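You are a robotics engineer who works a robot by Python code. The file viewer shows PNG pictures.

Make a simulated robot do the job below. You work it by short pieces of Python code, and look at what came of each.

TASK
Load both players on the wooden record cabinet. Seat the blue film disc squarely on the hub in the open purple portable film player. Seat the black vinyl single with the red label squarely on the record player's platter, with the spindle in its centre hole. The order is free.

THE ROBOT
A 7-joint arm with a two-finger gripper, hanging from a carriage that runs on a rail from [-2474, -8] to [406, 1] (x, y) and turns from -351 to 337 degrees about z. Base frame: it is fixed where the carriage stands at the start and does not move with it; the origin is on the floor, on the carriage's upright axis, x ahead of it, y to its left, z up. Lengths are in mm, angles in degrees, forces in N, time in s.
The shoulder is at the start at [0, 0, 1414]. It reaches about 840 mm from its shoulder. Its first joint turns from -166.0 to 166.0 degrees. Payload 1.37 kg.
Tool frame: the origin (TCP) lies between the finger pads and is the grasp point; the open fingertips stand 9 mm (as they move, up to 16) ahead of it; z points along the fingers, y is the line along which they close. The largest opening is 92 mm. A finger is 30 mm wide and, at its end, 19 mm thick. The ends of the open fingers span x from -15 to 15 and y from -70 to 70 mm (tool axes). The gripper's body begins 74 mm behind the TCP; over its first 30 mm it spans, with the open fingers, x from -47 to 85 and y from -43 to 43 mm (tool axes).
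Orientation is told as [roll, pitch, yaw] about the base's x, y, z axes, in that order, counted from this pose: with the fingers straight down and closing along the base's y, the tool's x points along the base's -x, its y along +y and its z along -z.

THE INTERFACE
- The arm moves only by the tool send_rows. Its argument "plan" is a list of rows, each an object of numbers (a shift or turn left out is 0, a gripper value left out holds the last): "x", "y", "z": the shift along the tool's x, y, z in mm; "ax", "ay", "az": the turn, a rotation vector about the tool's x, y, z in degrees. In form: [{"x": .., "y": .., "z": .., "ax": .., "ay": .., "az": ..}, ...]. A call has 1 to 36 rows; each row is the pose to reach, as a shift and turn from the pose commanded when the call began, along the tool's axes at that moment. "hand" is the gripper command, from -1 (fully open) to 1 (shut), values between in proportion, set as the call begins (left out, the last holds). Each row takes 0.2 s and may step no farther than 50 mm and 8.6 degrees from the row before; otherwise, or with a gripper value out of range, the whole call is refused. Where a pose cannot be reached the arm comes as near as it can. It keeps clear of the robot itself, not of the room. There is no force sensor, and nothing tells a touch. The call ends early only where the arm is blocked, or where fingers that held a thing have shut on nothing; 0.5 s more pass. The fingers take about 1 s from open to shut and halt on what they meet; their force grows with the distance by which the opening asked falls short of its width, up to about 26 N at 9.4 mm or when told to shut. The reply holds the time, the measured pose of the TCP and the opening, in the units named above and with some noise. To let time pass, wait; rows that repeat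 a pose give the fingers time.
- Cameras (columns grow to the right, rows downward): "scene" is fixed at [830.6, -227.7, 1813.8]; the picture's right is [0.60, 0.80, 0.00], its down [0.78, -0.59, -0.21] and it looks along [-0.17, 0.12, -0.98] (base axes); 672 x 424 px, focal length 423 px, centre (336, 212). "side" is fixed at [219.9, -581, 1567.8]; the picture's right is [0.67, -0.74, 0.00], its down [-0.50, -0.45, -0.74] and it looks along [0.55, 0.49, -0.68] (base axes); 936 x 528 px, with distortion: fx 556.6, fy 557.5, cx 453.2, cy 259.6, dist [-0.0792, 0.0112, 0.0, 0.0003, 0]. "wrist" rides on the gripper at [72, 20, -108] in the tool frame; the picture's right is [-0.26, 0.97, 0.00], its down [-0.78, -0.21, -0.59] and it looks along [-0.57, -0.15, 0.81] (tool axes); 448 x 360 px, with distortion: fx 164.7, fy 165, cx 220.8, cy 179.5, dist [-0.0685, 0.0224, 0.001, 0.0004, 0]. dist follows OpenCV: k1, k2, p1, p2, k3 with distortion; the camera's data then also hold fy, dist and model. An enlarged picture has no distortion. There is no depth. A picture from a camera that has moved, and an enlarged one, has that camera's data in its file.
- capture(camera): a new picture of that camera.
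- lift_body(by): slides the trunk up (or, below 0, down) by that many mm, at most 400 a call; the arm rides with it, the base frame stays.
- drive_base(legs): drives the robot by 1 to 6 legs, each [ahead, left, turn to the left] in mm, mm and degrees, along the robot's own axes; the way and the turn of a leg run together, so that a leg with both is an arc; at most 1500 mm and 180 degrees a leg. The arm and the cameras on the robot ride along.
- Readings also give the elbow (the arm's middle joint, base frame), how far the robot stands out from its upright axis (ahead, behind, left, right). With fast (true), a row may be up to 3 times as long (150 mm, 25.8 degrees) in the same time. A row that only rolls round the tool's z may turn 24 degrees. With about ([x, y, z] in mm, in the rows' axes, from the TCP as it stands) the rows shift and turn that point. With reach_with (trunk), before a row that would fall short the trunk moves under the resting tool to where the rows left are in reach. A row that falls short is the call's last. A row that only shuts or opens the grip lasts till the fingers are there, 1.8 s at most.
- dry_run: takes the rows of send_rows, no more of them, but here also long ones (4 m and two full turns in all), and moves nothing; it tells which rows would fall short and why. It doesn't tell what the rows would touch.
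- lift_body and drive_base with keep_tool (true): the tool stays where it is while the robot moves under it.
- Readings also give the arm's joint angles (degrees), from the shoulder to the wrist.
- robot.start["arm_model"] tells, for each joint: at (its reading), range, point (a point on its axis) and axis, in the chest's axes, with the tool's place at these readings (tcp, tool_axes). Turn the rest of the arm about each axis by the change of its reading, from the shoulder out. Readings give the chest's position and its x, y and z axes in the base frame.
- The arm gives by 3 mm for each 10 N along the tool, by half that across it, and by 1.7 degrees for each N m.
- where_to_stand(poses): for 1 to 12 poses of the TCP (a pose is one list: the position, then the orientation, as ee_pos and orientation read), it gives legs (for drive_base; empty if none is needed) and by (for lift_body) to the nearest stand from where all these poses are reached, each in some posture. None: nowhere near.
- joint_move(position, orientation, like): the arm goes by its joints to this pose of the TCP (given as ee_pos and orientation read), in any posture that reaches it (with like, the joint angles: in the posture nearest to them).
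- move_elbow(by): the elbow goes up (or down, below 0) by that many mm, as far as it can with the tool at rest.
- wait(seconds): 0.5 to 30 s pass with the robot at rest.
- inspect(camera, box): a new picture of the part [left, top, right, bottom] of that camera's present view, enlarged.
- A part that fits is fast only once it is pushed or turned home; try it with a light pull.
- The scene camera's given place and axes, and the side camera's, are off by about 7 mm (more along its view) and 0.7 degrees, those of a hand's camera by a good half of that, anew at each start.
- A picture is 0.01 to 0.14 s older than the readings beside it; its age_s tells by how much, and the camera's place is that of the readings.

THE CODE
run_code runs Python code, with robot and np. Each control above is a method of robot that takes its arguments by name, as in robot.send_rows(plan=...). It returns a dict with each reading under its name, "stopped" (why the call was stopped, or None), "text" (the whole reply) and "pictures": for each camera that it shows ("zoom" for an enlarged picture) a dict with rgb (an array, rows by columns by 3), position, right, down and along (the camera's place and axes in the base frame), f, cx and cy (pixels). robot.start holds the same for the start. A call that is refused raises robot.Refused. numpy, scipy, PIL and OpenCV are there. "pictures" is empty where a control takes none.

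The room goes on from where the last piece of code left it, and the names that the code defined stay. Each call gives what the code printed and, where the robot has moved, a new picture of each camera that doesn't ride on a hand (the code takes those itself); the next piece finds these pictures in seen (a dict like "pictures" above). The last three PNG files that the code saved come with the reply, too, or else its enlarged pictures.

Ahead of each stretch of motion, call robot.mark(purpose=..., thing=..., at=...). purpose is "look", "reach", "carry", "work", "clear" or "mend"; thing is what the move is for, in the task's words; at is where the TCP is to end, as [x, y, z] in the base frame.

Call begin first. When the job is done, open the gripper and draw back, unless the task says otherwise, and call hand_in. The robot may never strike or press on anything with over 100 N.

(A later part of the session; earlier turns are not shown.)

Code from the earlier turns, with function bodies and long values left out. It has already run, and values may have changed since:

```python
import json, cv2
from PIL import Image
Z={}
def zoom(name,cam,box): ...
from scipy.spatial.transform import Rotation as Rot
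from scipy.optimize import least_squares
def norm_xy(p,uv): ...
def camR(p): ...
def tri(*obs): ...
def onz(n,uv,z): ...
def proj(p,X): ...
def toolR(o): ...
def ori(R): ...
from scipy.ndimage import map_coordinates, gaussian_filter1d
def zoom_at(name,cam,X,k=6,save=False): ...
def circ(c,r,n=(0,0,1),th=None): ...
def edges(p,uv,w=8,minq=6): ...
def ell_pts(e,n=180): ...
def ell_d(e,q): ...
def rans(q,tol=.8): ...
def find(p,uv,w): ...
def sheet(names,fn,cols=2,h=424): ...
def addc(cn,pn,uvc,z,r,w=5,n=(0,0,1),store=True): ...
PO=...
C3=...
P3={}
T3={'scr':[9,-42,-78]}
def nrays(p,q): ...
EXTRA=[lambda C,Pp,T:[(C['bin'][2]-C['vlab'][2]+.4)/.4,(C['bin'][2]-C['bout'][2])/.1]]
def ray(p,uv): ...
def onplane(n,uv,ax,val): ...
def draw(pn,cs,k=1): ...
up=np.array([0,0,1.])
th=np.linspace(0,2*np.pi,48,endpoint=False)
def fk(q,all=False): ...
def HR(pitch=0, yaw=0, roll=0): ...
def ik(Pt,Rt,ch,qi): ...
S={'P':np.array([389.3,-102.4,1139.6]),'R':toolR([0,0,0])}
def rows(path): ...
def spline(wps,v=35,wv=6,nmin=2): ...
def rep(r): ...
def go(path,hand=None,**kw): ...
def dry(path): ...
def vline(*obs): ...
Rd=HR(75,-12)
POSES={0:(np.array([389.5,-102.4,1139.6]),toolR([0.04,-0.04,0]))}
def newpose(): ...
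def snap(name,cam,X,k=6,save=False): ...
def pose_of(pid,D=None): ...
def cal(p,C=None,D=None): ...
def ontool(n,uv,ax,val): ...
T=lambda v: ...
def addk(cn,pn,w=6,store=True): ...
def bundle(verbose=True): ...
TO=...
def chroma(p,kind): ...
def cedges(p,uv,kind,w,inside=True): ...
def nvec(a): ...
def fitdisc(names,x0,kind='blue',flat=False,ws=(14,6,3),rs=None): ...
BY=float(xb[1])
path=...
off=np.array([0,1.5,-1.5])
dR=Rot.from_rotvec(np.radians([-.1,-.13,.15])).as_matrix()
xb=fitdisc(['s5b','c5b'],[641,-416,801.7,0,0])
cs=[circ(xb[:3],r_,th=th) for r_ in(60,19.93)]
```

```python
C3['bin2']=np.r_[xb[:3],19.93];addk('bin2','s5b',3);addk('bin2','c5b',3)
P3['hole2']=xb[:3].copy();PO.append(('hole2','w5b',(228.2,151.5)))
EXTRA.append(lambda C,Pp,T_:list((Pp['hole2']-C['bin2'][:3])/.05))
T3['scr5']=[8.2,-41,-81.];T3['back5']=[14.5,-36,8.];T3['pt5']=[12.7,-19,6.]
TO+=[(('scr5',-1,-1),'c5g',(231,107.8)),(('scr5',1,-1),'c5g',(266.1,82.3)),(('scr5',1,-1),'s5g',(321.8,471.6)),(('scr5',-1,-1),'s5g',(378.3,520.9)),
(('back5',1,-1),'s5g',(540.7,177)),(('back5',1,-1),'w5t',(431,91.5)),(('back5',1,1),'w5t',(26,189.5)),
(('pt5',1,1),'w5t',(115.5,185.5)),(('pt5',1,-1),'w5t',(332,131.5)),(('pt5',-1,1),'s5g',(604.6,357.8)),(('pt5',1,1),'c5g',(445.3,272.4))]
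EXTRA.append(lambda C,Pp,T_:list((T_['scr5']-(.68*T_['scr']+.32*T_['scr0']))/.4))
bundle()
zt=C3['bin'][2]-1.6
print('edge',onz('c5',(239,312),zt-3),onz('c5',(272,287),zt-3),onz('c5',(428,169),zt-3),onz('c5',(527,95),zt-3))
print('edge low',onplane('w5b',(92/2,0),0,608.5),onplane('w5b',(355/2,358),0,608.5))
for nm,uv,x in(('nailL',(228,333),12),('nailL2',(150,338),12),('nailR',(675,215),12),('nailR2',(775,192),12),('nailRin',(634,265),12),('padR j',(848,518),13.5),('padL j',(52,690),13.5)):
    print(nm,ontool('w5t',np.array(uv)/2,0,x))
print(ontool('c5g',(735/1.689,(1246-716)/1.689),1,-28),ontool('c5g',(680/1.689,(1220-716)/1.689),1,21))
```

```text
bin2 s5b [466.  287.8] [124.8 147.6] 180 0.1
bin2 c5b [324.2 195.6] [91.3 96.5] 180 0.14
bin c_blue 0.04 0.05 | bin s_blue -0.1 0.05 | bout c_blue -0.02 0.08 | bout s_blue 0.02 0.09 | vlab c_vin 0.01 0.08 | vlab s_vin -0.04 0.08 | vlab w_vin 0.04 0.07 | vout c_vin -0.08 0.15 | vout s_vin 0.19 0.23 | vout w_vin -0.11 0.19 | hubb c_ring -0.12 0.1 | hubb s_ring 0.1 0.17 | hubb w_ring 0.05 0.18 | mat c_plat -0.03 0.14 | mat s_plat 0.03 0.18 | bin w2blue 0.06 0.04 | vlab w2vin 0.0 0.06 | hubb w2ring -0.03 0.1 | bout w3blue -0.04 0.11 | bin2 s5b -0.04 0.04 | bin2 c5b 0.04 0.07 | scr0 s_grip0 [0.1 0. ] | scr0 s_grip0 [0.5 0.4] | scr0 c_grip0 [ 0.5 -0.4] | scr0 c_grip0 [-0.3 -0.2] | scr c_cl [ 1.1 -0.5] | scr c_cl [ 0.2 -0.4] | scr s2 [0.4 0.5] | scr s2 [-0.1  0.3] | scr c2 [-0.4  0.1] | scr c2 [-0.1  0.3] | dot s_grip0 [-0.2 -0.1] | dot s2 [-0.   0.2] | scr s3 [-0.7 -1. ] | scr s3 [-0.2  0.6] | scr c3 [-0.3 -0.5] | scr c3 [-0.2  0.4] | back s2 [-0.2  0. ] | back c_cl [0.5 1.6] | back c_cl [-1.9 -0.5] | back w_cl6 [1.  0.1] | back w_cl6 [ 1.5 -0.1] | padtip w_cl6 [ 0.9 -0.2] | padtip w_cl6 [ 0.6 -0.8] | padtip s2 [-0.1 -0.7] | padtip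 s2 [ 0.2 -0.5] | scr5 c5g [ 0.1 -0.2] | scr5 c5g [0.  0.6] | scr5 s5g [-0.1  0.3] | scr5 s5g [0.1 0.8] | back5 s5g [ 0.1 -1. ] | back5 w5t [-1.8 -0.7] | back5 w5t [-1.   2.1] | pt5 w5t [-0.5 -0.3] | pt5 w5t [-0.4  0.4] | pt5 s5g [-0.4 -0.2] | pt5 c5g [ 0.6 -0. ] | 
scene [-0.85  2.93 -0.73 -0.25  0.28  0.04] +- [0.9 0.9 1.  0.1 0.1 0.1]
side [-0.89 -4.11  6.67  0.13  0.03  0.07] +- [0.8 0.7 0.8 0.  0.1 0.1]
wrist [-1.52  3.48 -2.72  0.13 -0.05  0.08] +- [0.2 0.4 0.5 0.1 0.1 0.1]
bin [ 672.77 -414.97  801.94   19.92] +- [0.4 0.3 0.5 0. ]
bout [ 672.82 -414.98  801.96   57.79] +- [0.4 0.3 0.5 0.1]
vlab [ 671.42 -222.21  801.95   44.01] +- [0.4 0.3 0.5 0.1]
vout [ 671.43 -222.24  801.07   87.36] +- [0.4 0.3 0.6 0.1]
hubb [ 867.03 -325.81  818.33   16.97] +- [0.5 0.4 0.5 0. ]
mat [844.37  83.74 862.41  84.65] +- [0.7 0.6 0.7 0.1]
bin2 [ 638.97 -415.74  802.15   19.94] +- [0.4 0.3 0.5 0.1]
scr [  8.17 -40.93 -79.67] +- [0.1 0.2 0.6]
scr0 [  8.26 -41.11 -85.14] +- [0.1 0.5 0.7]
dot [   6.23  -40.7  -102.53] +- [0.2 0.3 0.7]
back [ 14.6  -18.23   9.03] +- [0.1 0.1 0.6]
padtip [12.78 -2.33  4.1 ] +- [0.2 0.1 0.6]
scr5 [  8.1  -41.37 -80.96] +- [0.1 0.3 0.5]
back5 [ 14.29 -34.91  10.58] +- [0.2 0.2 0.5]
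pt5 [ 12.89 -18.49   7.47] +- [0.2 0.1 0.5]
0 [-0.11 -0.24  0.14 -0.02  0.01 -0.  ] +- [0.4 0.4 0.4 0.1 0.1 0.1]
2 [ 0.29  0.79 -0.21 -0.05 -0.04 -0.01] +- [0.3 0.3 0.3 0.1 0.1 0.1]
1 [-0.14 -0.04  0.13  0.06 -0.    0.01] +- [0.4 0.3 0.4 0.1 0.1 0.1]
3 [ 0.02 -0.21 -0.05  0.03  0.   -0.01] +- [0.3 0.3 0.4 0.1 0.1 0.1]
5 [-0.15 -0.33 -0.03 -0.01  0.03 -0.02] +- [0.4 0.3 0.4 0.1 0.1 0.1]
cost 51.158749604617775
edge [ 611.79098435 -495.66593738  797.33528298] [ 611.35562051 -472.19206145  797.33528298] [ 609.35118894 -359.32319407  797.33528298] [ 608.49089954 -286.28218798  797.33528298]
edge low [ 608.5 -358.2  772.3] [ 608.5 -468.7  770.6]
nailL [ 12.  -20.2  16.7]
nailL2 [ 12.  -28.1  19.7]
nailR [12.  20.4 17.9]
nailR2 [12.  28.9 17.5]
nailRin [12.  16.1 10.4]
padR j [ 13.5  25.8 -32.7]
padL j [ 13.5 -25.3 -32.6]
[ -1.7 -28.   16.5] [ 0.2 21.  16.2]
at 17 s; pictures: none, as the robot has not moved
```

```python
robot.mark(purpose='reach',thing='blue film disc',at=[589.5,-415.5,801.7])
go(spline([([589.5,-415.5,801.7],HR(0))],v=12))
go([(S['P'],S['R'])],hand=1);newpose()
def look(tag,X,ks=5,kw=2.5,Xw=None):
    snap('s'+tag,'side',X,ks,True);snap('c'+tag,'scene',X,ks,True);snap('w'+tag,'wrist',T([0,0,20]) if Xw is None else Xw,kw,True)
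look('6',[625,-416,801])
xb=fitdisc(['s6','c6'],xb)
def intool(x):
    Pt,Rt=S['P'],S['R'];c=Rt.T@(x[:3]-Pt);n=Rt.T@nvec(x[3:]);print('in tool',c.round(2),n.round(3));return c,n
intool(xb)
```

```text
t 18.1 stop None cmd [ 589.5 -415.5  801.7] meas [ 589.2 -417.4  801.3] err [-0.3 -1.9 -0.4 -0.1  0.   0. ] w 32.5 q [79.3, 1.7, 46.8, 35.7, 91.1, -79.4, -6.0] chest [286.0, 1.0, 1157.5]
t 18.8 stop None cmd [ 589.5 -415.5  801.7] meas [ 589.4 -417.8  801.5] err [-0.1 -2.3 -0.2 -0.1  0.   0. ] w 0.3 q [79.3, 1.7, 46.8, 35.7, 91.1, -79.4, -6.0] chest [286.0, 1.0, 1157.5]
disc [ 639.98 -415.8   802.27   -0.04   -0.28] [('s6', 57.8, 150, 162, 0.21), ('s6', 19.93, 180, 180, 0.03), ('c6', 57.8, 162, 162, 0.22), ('c6', 19.93, 180, 180, 0.24)]
in tool [-0.3   0.57 50.48] [ 0.001  1.    -0.005]
at 19 s; pictures: scene, side, s6.png, c6.png, w6.png
```

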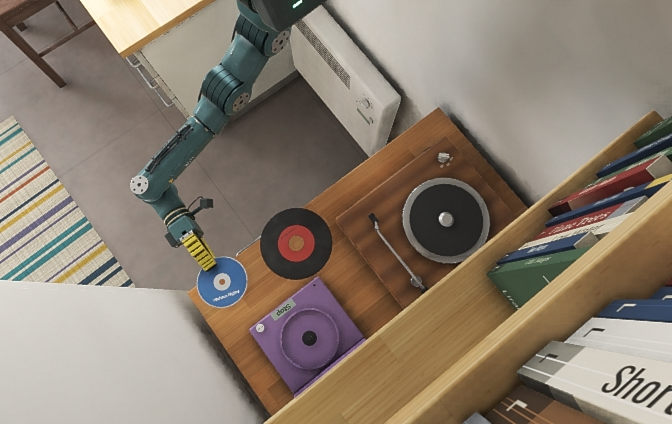

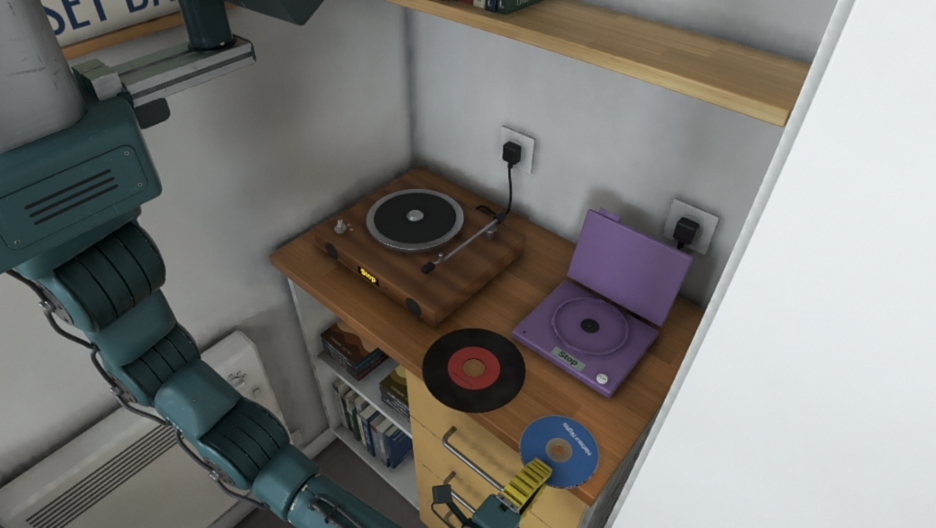

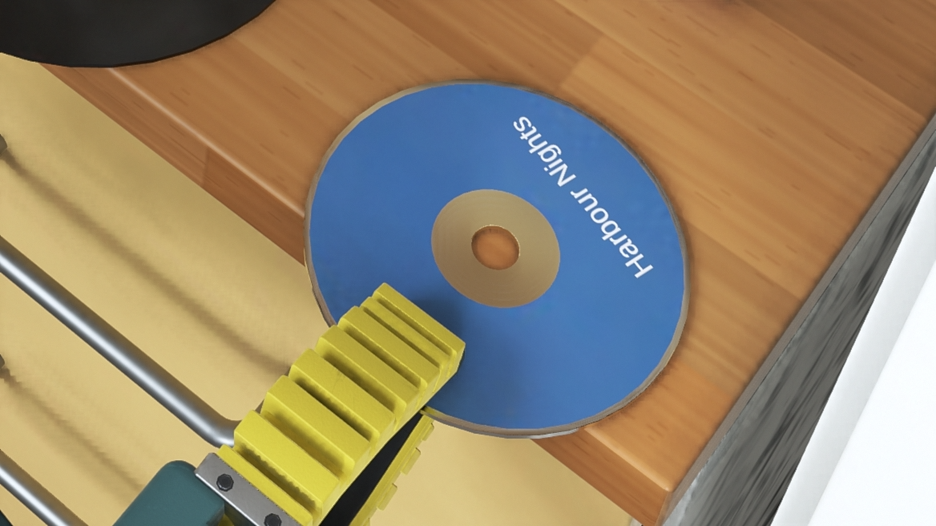

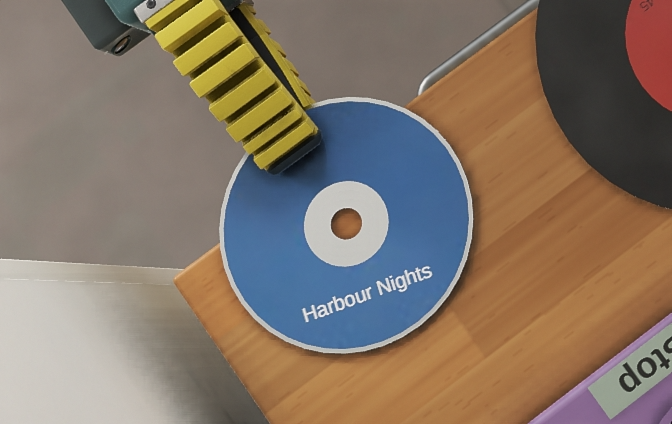

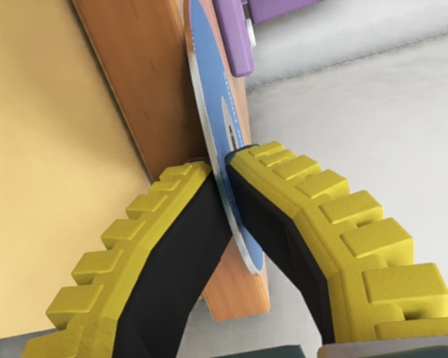

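```python
H=C3['hubb'][:3].copy();YB=-20;ub=np.array([np.cos(np.radians(YB)),np.sin(np.radians(YB)),0]);vb=np.cross(up,ub)
Rp=HR(35,YB);Ft=np.array([0,-.8,110.5]);F=np.r_[H[:2],817.7]+58*ub
Pp=F-Rp@Ft;print(Pp)
path=spline([([592,-414,830],HR(2)),([670,-375,885],HR(15,-8)),(Pp+[-30,3,35],HR(31,-18)),(Pp+[0,0,10],Rp)],v=22,wv=4)
dry(path)
robot.mark(purpose='carry',thing='blue film disc',at=Pp.round().tolist())
go(path[:4]);newpose()
look('7',T([0,0,40]))
xb=fitdisc(['s7','c7'],np.r_[T([0,.6,50.5]),0,8]);intool(xb)
```

```text
[ 836.90886111 -314.8488476   881.73551785]
16 every row is in reach
t 20.1 stop None cmd [ 617.  -401.2  859.7] meas [ 617.3 -404.5  858.1] err [ 0.3 -3.3 -1.6 -0.  -0.2 -0.2] w 0.3 q [72.8, -13.9, 65.6, 46.5, 79.6, -71.5, 11.3] chest [285.9, 1.0, 1157.5]
disc [ 668.74 -404.54  851.3     0.55    9.57] [('s7', 57.8, 159, 159, 0.24), ('s7', 19.93, 180, 180, 0.01), ('c7', 57.8, 161, 161, 0.25), ('c7', 19.93, 180, 180, 0.25)]
in tool [-1.11 -1.73 52.52] [-0.     0.999  0.04 ]
at 20 s; pictures: scene, side, s7.png, c7.png, w7.png
```

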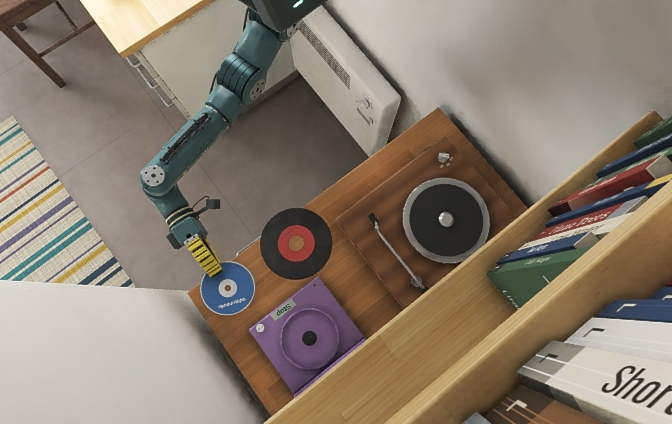

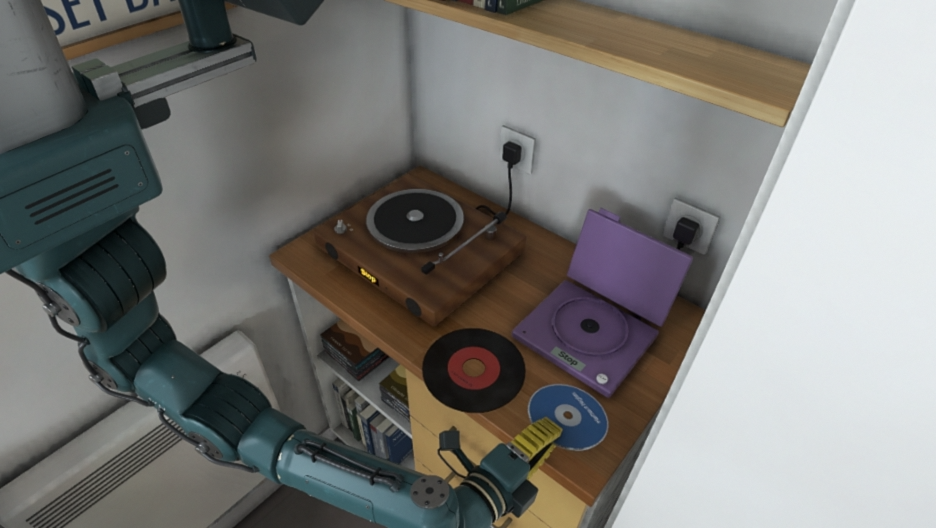

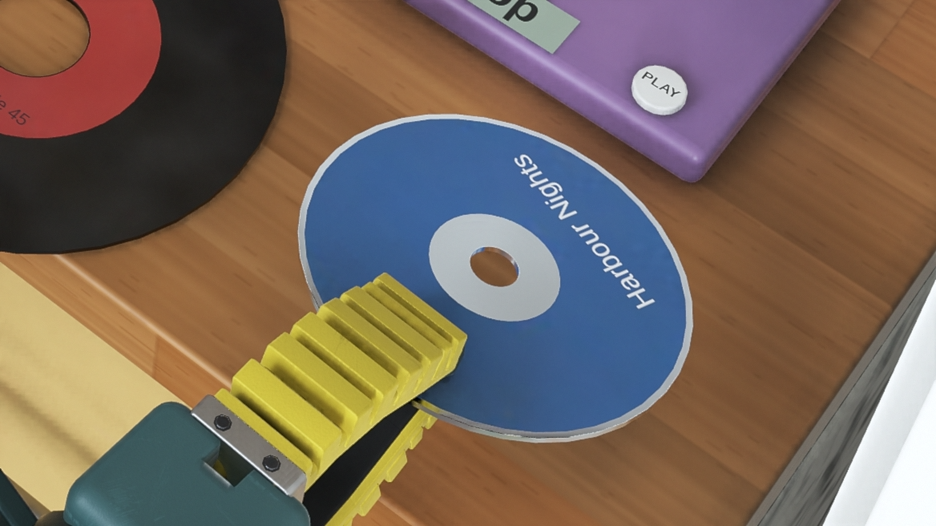

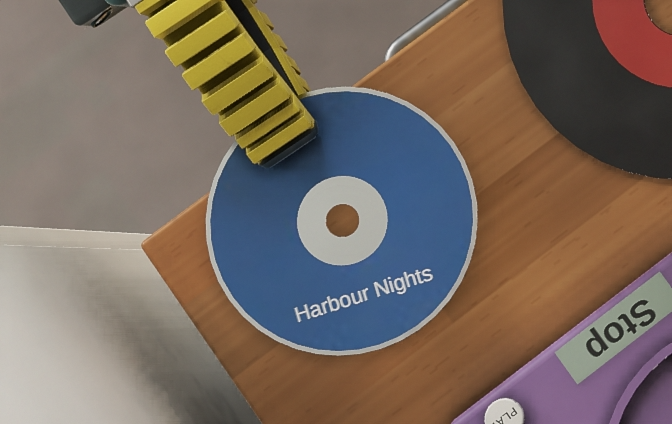

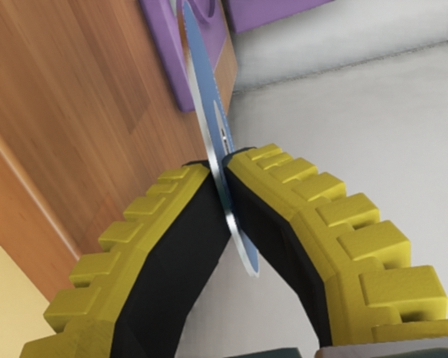

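```python
Ft=np.array([-.7,-5.5,111.3]);Pp=F-Rp@Ft
go(spline([([690,-368,895],HR(17,-9)),(Pp+[-30,3,32],HR(31,-18)),(Pp+[0,0,11],Rp)],v=24,wv=4));newpose()
look('8',T([0,0,55]),ks=4.5)
def init_disc(ct,nt):
    c=T(ct);n=S['R']@np.array(nt,float);n/=np.linalg.norm(n);return np.r_[c,np.degrees([-np.arcsin(n[1]),np.arctan2(n[0],n[2])])]
xb=fitdisc(['s8','c8'],init_disc([-1,-1.7,52],[0,1,.04]));intool(xb)
def report(x,r,t,C,u,zf):
    n=nvec(x[3:]);d=-up+n*n[2];d/=np.linalg.norm(d);lo=x[:3]-t*n+r*d;hi=x[:3]-t*n-r*d;h=np.r_[d[:2],0]/np.linalg.norm(d[:2]);land=lo-r*h-C;v=np.cross(up,u)
    print('tilt %.2f dir %.1f low edge above floor %.2f high edge %.1f; lands at along %.2f left %.2f; centre left %.2f'%(np.degrees(np.arccos(n[2])),np.degrees(np.arctan2(d[1],d[0])),lo[2]-zf,hi[2]-zf,land@u,land@v,(x[:3]-C)@v),'hi in tool',(S['R'].T@(hi-S['P'])).round(1));return lo,land
report(xb,60,1.7,H,ub,817.7)
```

```text
t 22.9 stop None cmd [ 839.1 -314.9  897. ] meas [ 839.6 -316.   895.8] err [ 0.5 -1.1 -1.2 -0.1 -0.2 -0.1] w 0.3 q [26.2, 0.7, 74.9, 27.6, 6.7, -48.4, 82.0] chest [286.0, 1.0, 1157.5]
disc [ 878.65 -328.92  865.69   11.66   34.77] [('s8', 57.8, 90, 111, 0.56), ('s8', 19.93, 112, 112, 0.19), ('c8', 57.8, 160, 160, 0.21), ('c8', 19.93, 180, 180, 0.02)]
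in tool [ 0.35 -1.6  52.38] [0.001 1.    0.025]
tilt 36.44 dir -19.9 low edge above floor 10.99 high edge 82.3; lands at along -0.76 left 1.02; centre left 1.05 hi in tool [ 0.3 -1.8 -7.6]
at 23 s; pictures: scene, side, s8.png, c8.png, w8.png
```

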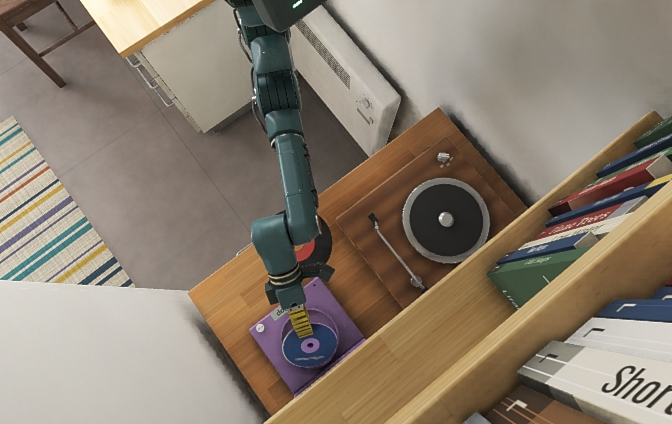

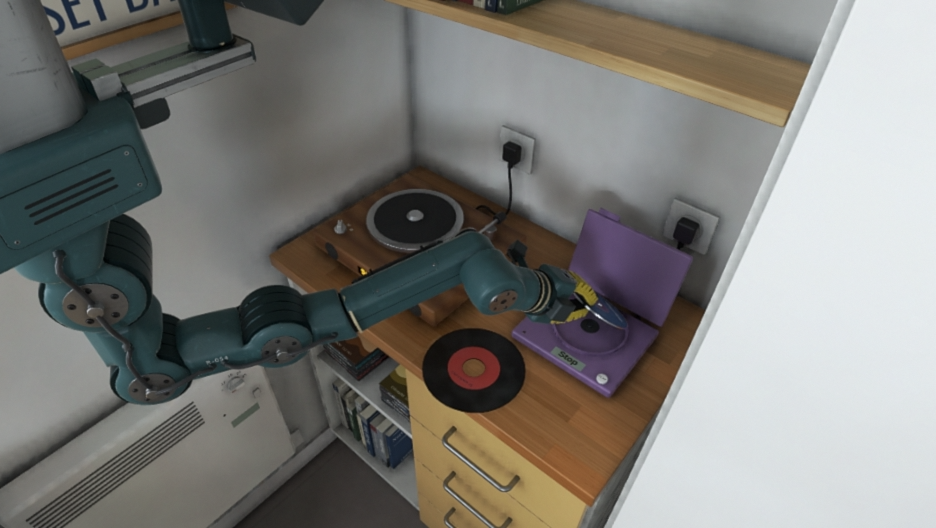

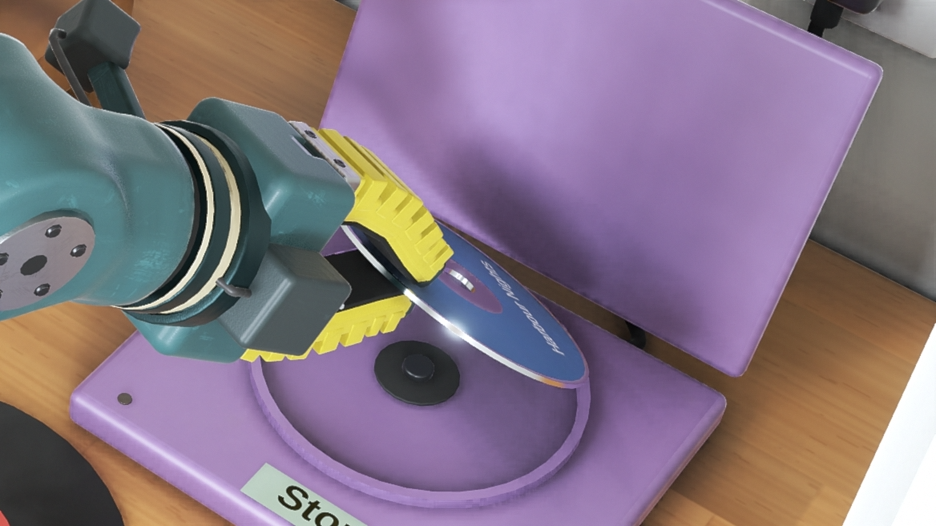

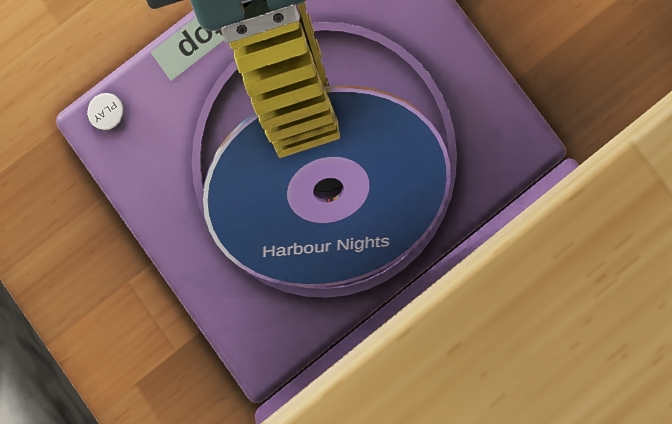

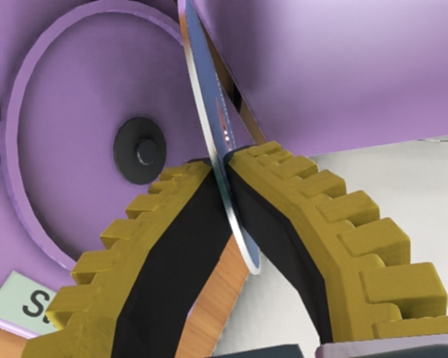

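```python
snap('w8h','wrist',H,6);snap('s8b','side',xb[:3],6);snap('w8f','wrist',F+[0,0,10],5)
def dcs(x,r=60,t=1.7,ri=57.8):
    n=nvec(x[3:]);return [circ(x[:3],r,n,th),circ(x[:3]-t*n,r,n,th)]
ringc=[circ(H+up*5,63,th=th),circ(H+up*5,66.5,th=th),circ(H-up*.6,63,th=th),circ(H,17,th=th),circ(H+up*5,6.3,th=th[::3]),circ(H,6.3,th=th[::3])]
sheet([draw('w8h',ringc,2),draw('w8f',ringc+dcs(xb),2)],'o8a.png',h=716)
Image.fromarray(draw('s8b',dcs(xb),2)).save('o8b.png')
```

```text
at 23 s; pictures: o8a.png, o8b.png
```

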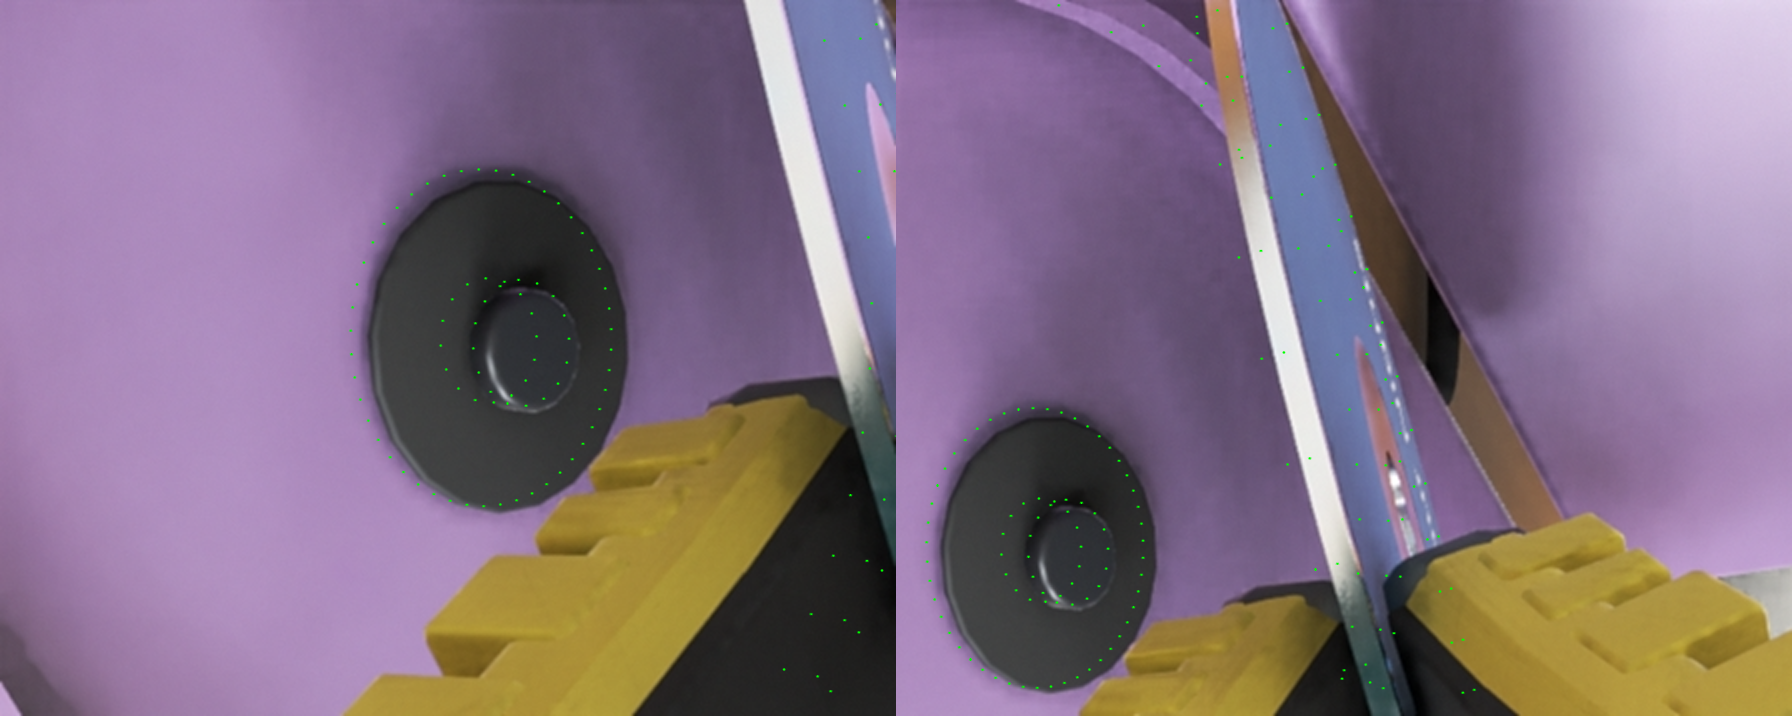

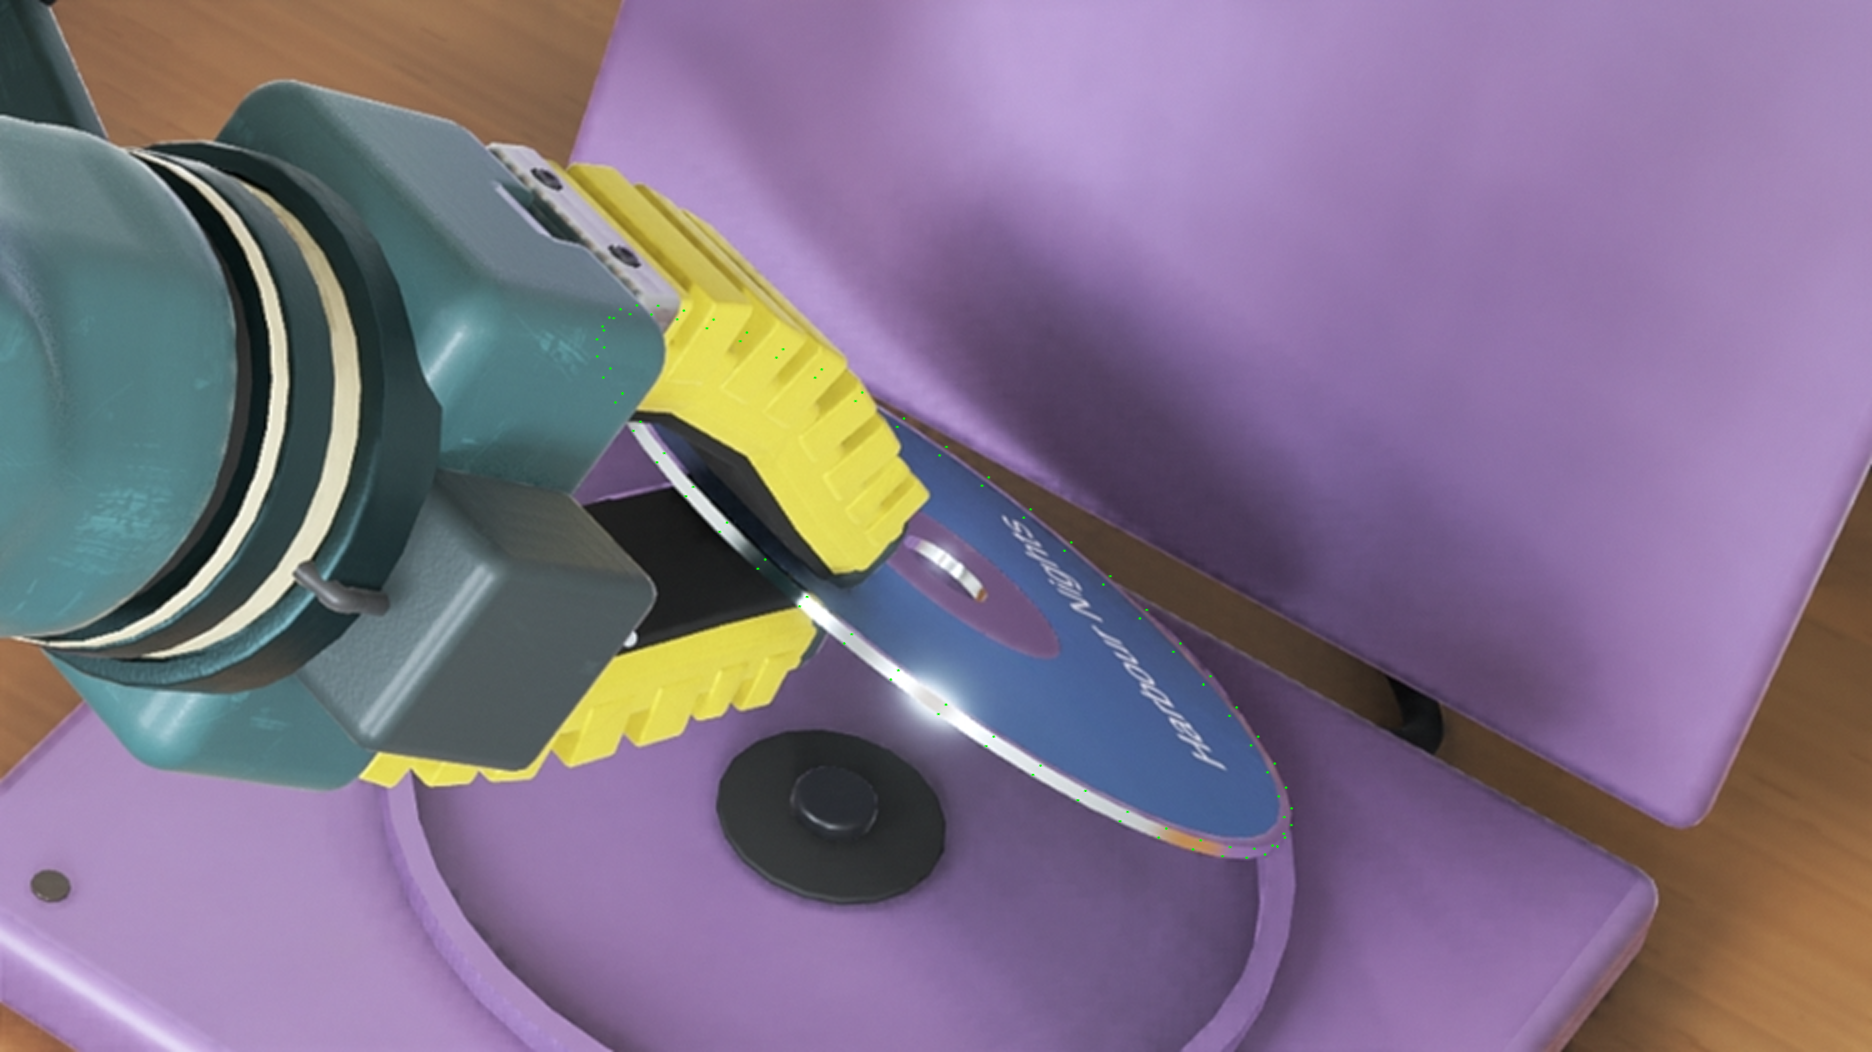

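```python
Pn=S['P']-10.2*up-1.0*vb
robot.mark(purpose='carry',thing='blue film disc',at=Pn.round().tolist())
go(spline([(Pn,Rp)],v=4));newpose()
look('9',T([0,-10,55]),ks=5.5)
xb=fitdisc(['s9','c9'],init_disc([.35,-1.6,52.4],[0,1,.025]),ws=(6,3));intool(xb);report(xb,60,2.2,H,ub,817.7)
```

```text
t 24.1 stop None cmd [ 838.7 -315.8  886.8] meas [ 837.5 -317.6  886.4] err [-1.2 -1.8 -0.4 -0.1 -0.2 -0.1] w 0.3 q [26.4, 0.4, 73.9, 27.6, 7.1, -47.2, 81.5] chest [286.0, 1.0, 1157.5]
disc [ 877.61 -329.97  855.12   11.62   35.05] [('s9', 57.8, 57, 109, 0.96), ('s9', 19.93, 112, 112, 0.16), ('c9', 57.8, 160, 161, 0.14), ('c9', 19.93, 180, 180, 0.12)]
in tool [ 0.01 -2.26 52.09] [0.003 1.    0.029]
tilt 36.69 dir -19.7 low edge above floor -0.19 high edge 71.5; lands at along -1.84 left -0.36; centre left -0.29 hi in tool [-0.2 -2.7 -8. ]
at 24 s; pictures: scene, side, s9.png, c9.png, w9.png
```

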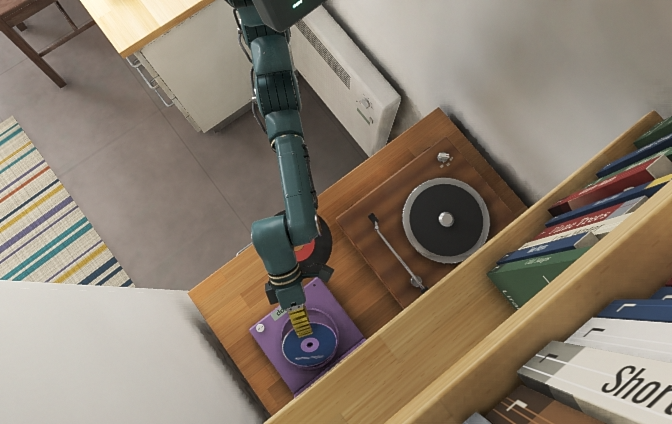

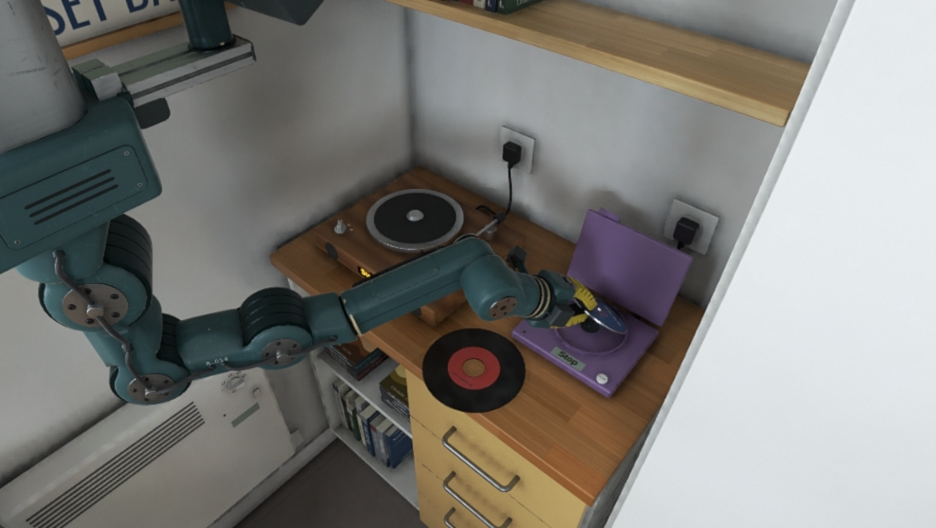

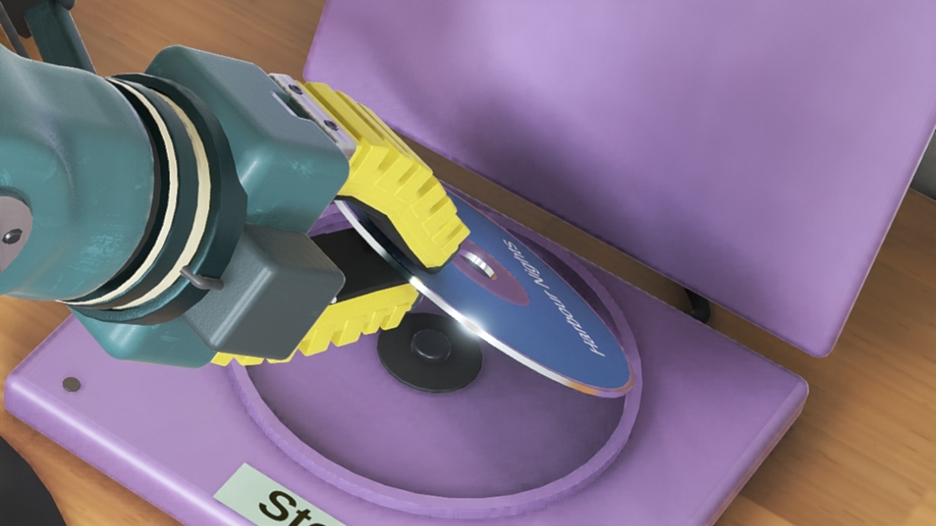

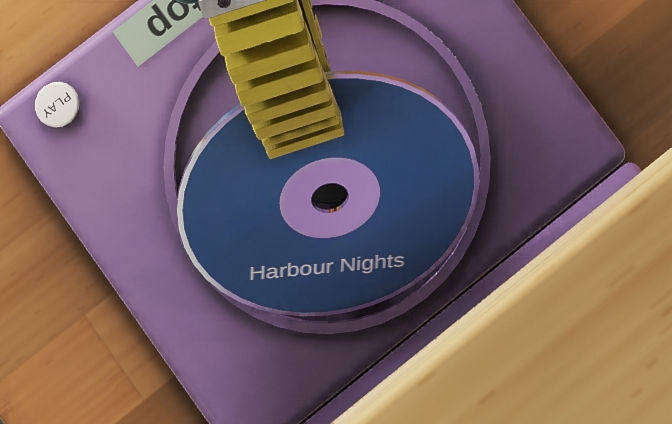

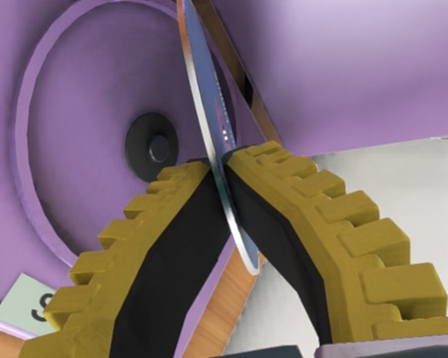

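```python
robot.mark(purpose='carry',thing='blue film disc',at=S['P'].round().tolist())
go([(S['P']+.3*vb+.3*ub,Rp)],hand=-.55);newpose()
look('10',H+[-20,0,15],ks=5.5,kw=2.5,Xw=H+[-25,0,10])
def guess(C,u,tilt,r,t,zf,al=0):
    a=np.radians(tilt);n=up*np.cos(a)+u*np.sin(a);d=u*np.cos(a)-up*np.sin(a);c=np.r_[C[:2],zf]+(r+al)*u-r*d+t*n
    return np.r_[c,np.degrees([-np.arcsin(n[1]),np.arctan2(n[0],n[2])])]
xb=fitdisc(['s10','c10'],guess(H,ub,16,60,2.2,817.7));report(xb,60,2.2,H,ub,817.7)
```

```text
t 25.1 stop None cmd [ 839.1 -315.6  886.8] meas [ 839.  -317.3  885.3] err [-0.1 -1.7 -1.5 -0.  -0.1  0. ] w 72.1 q [26.3, 0.8, 73.6, 27.5, 7.0, -47.1, 81.6] chest [286.0, 1.0, 1157.5]
disc [ 872.2  -328.09  836.49    4.51   17.69] [('s10', 57.8, 105, 139, 0.22), ('s10', 19.93, 180, 180, 0.21), ('c10', 57.8, 161, 161, 0.21), ('c10', 19.93, 104, 105, 0.02)]
tilt 18.23 dir -14.5 low edge above floor -2.07 high edge 35.5; lands at along 1.95 left -0.72; centre left -0.37 hi in tool [ -5.9 -40.2   1.2]
at 25 s; pictures: scene, side, s10.png, c10.png, w10.png
```

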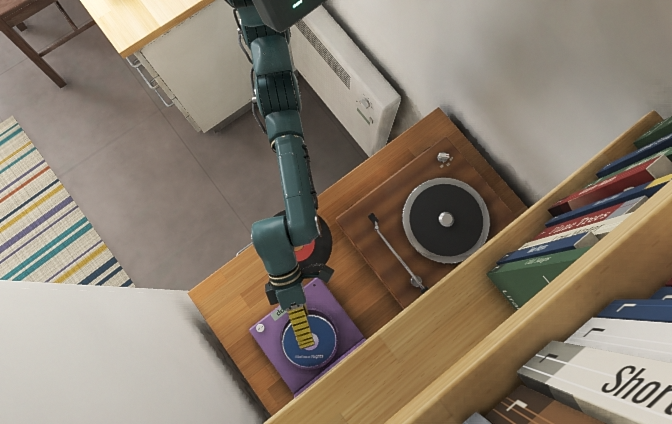

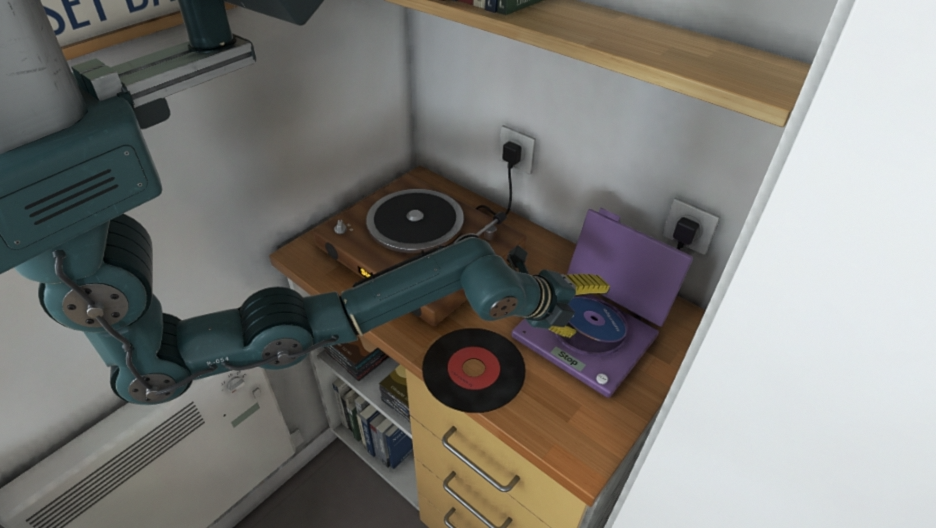

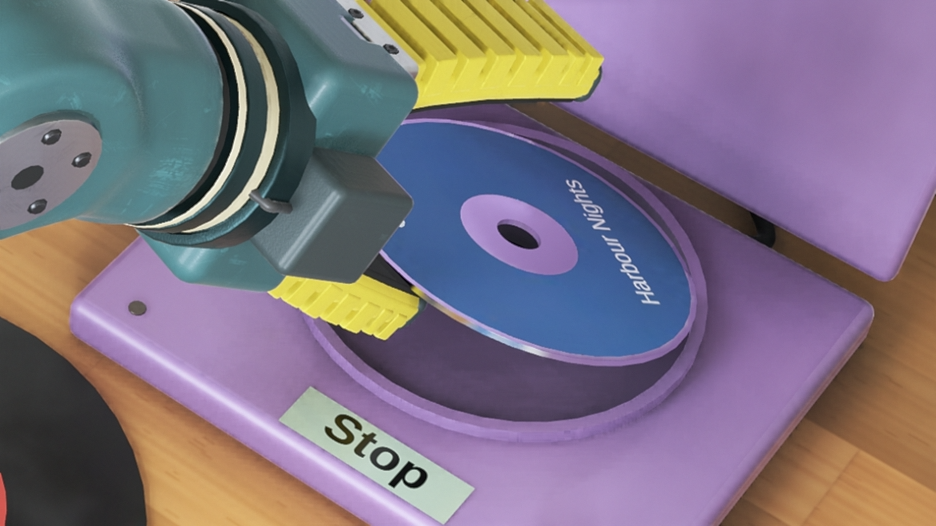

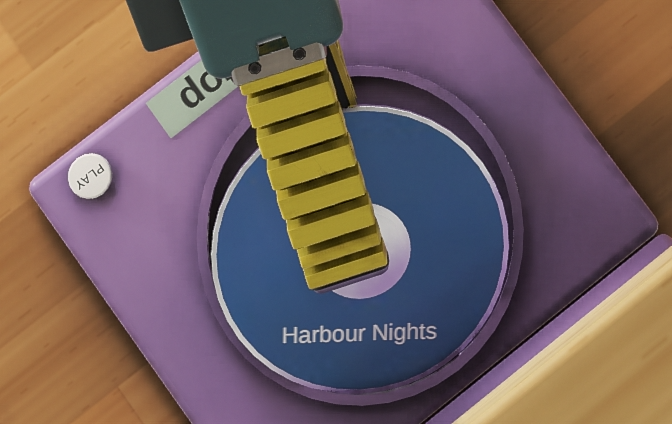

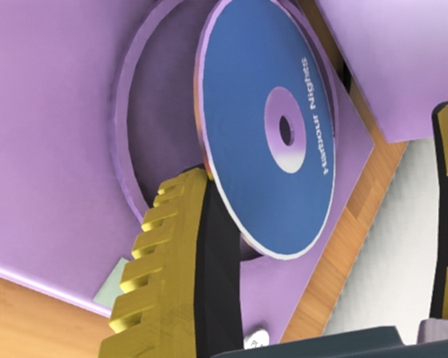

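```python
snap('w10f','wrist',H+60*ub,6);snap('w10n','wrist',T([10,-48,6]),4.5);snap('c10b','scene',H+25*ub,6)
sheet([draw('w10f',[],2),draw('w10n',[],2)],'o10a.png',h=716)
Image.fromarray(draw('c10b',dcs(xb,t=2.2)[:1]+ringc[:2],3)).save('o10b.png')
Image.fromarray(draw('s10',dcs(xb,t=2.2)+ringc[:3],2)).save('o10c.png')
```

```text
at 25 s; pictures: o10a.png, o10c.png
```

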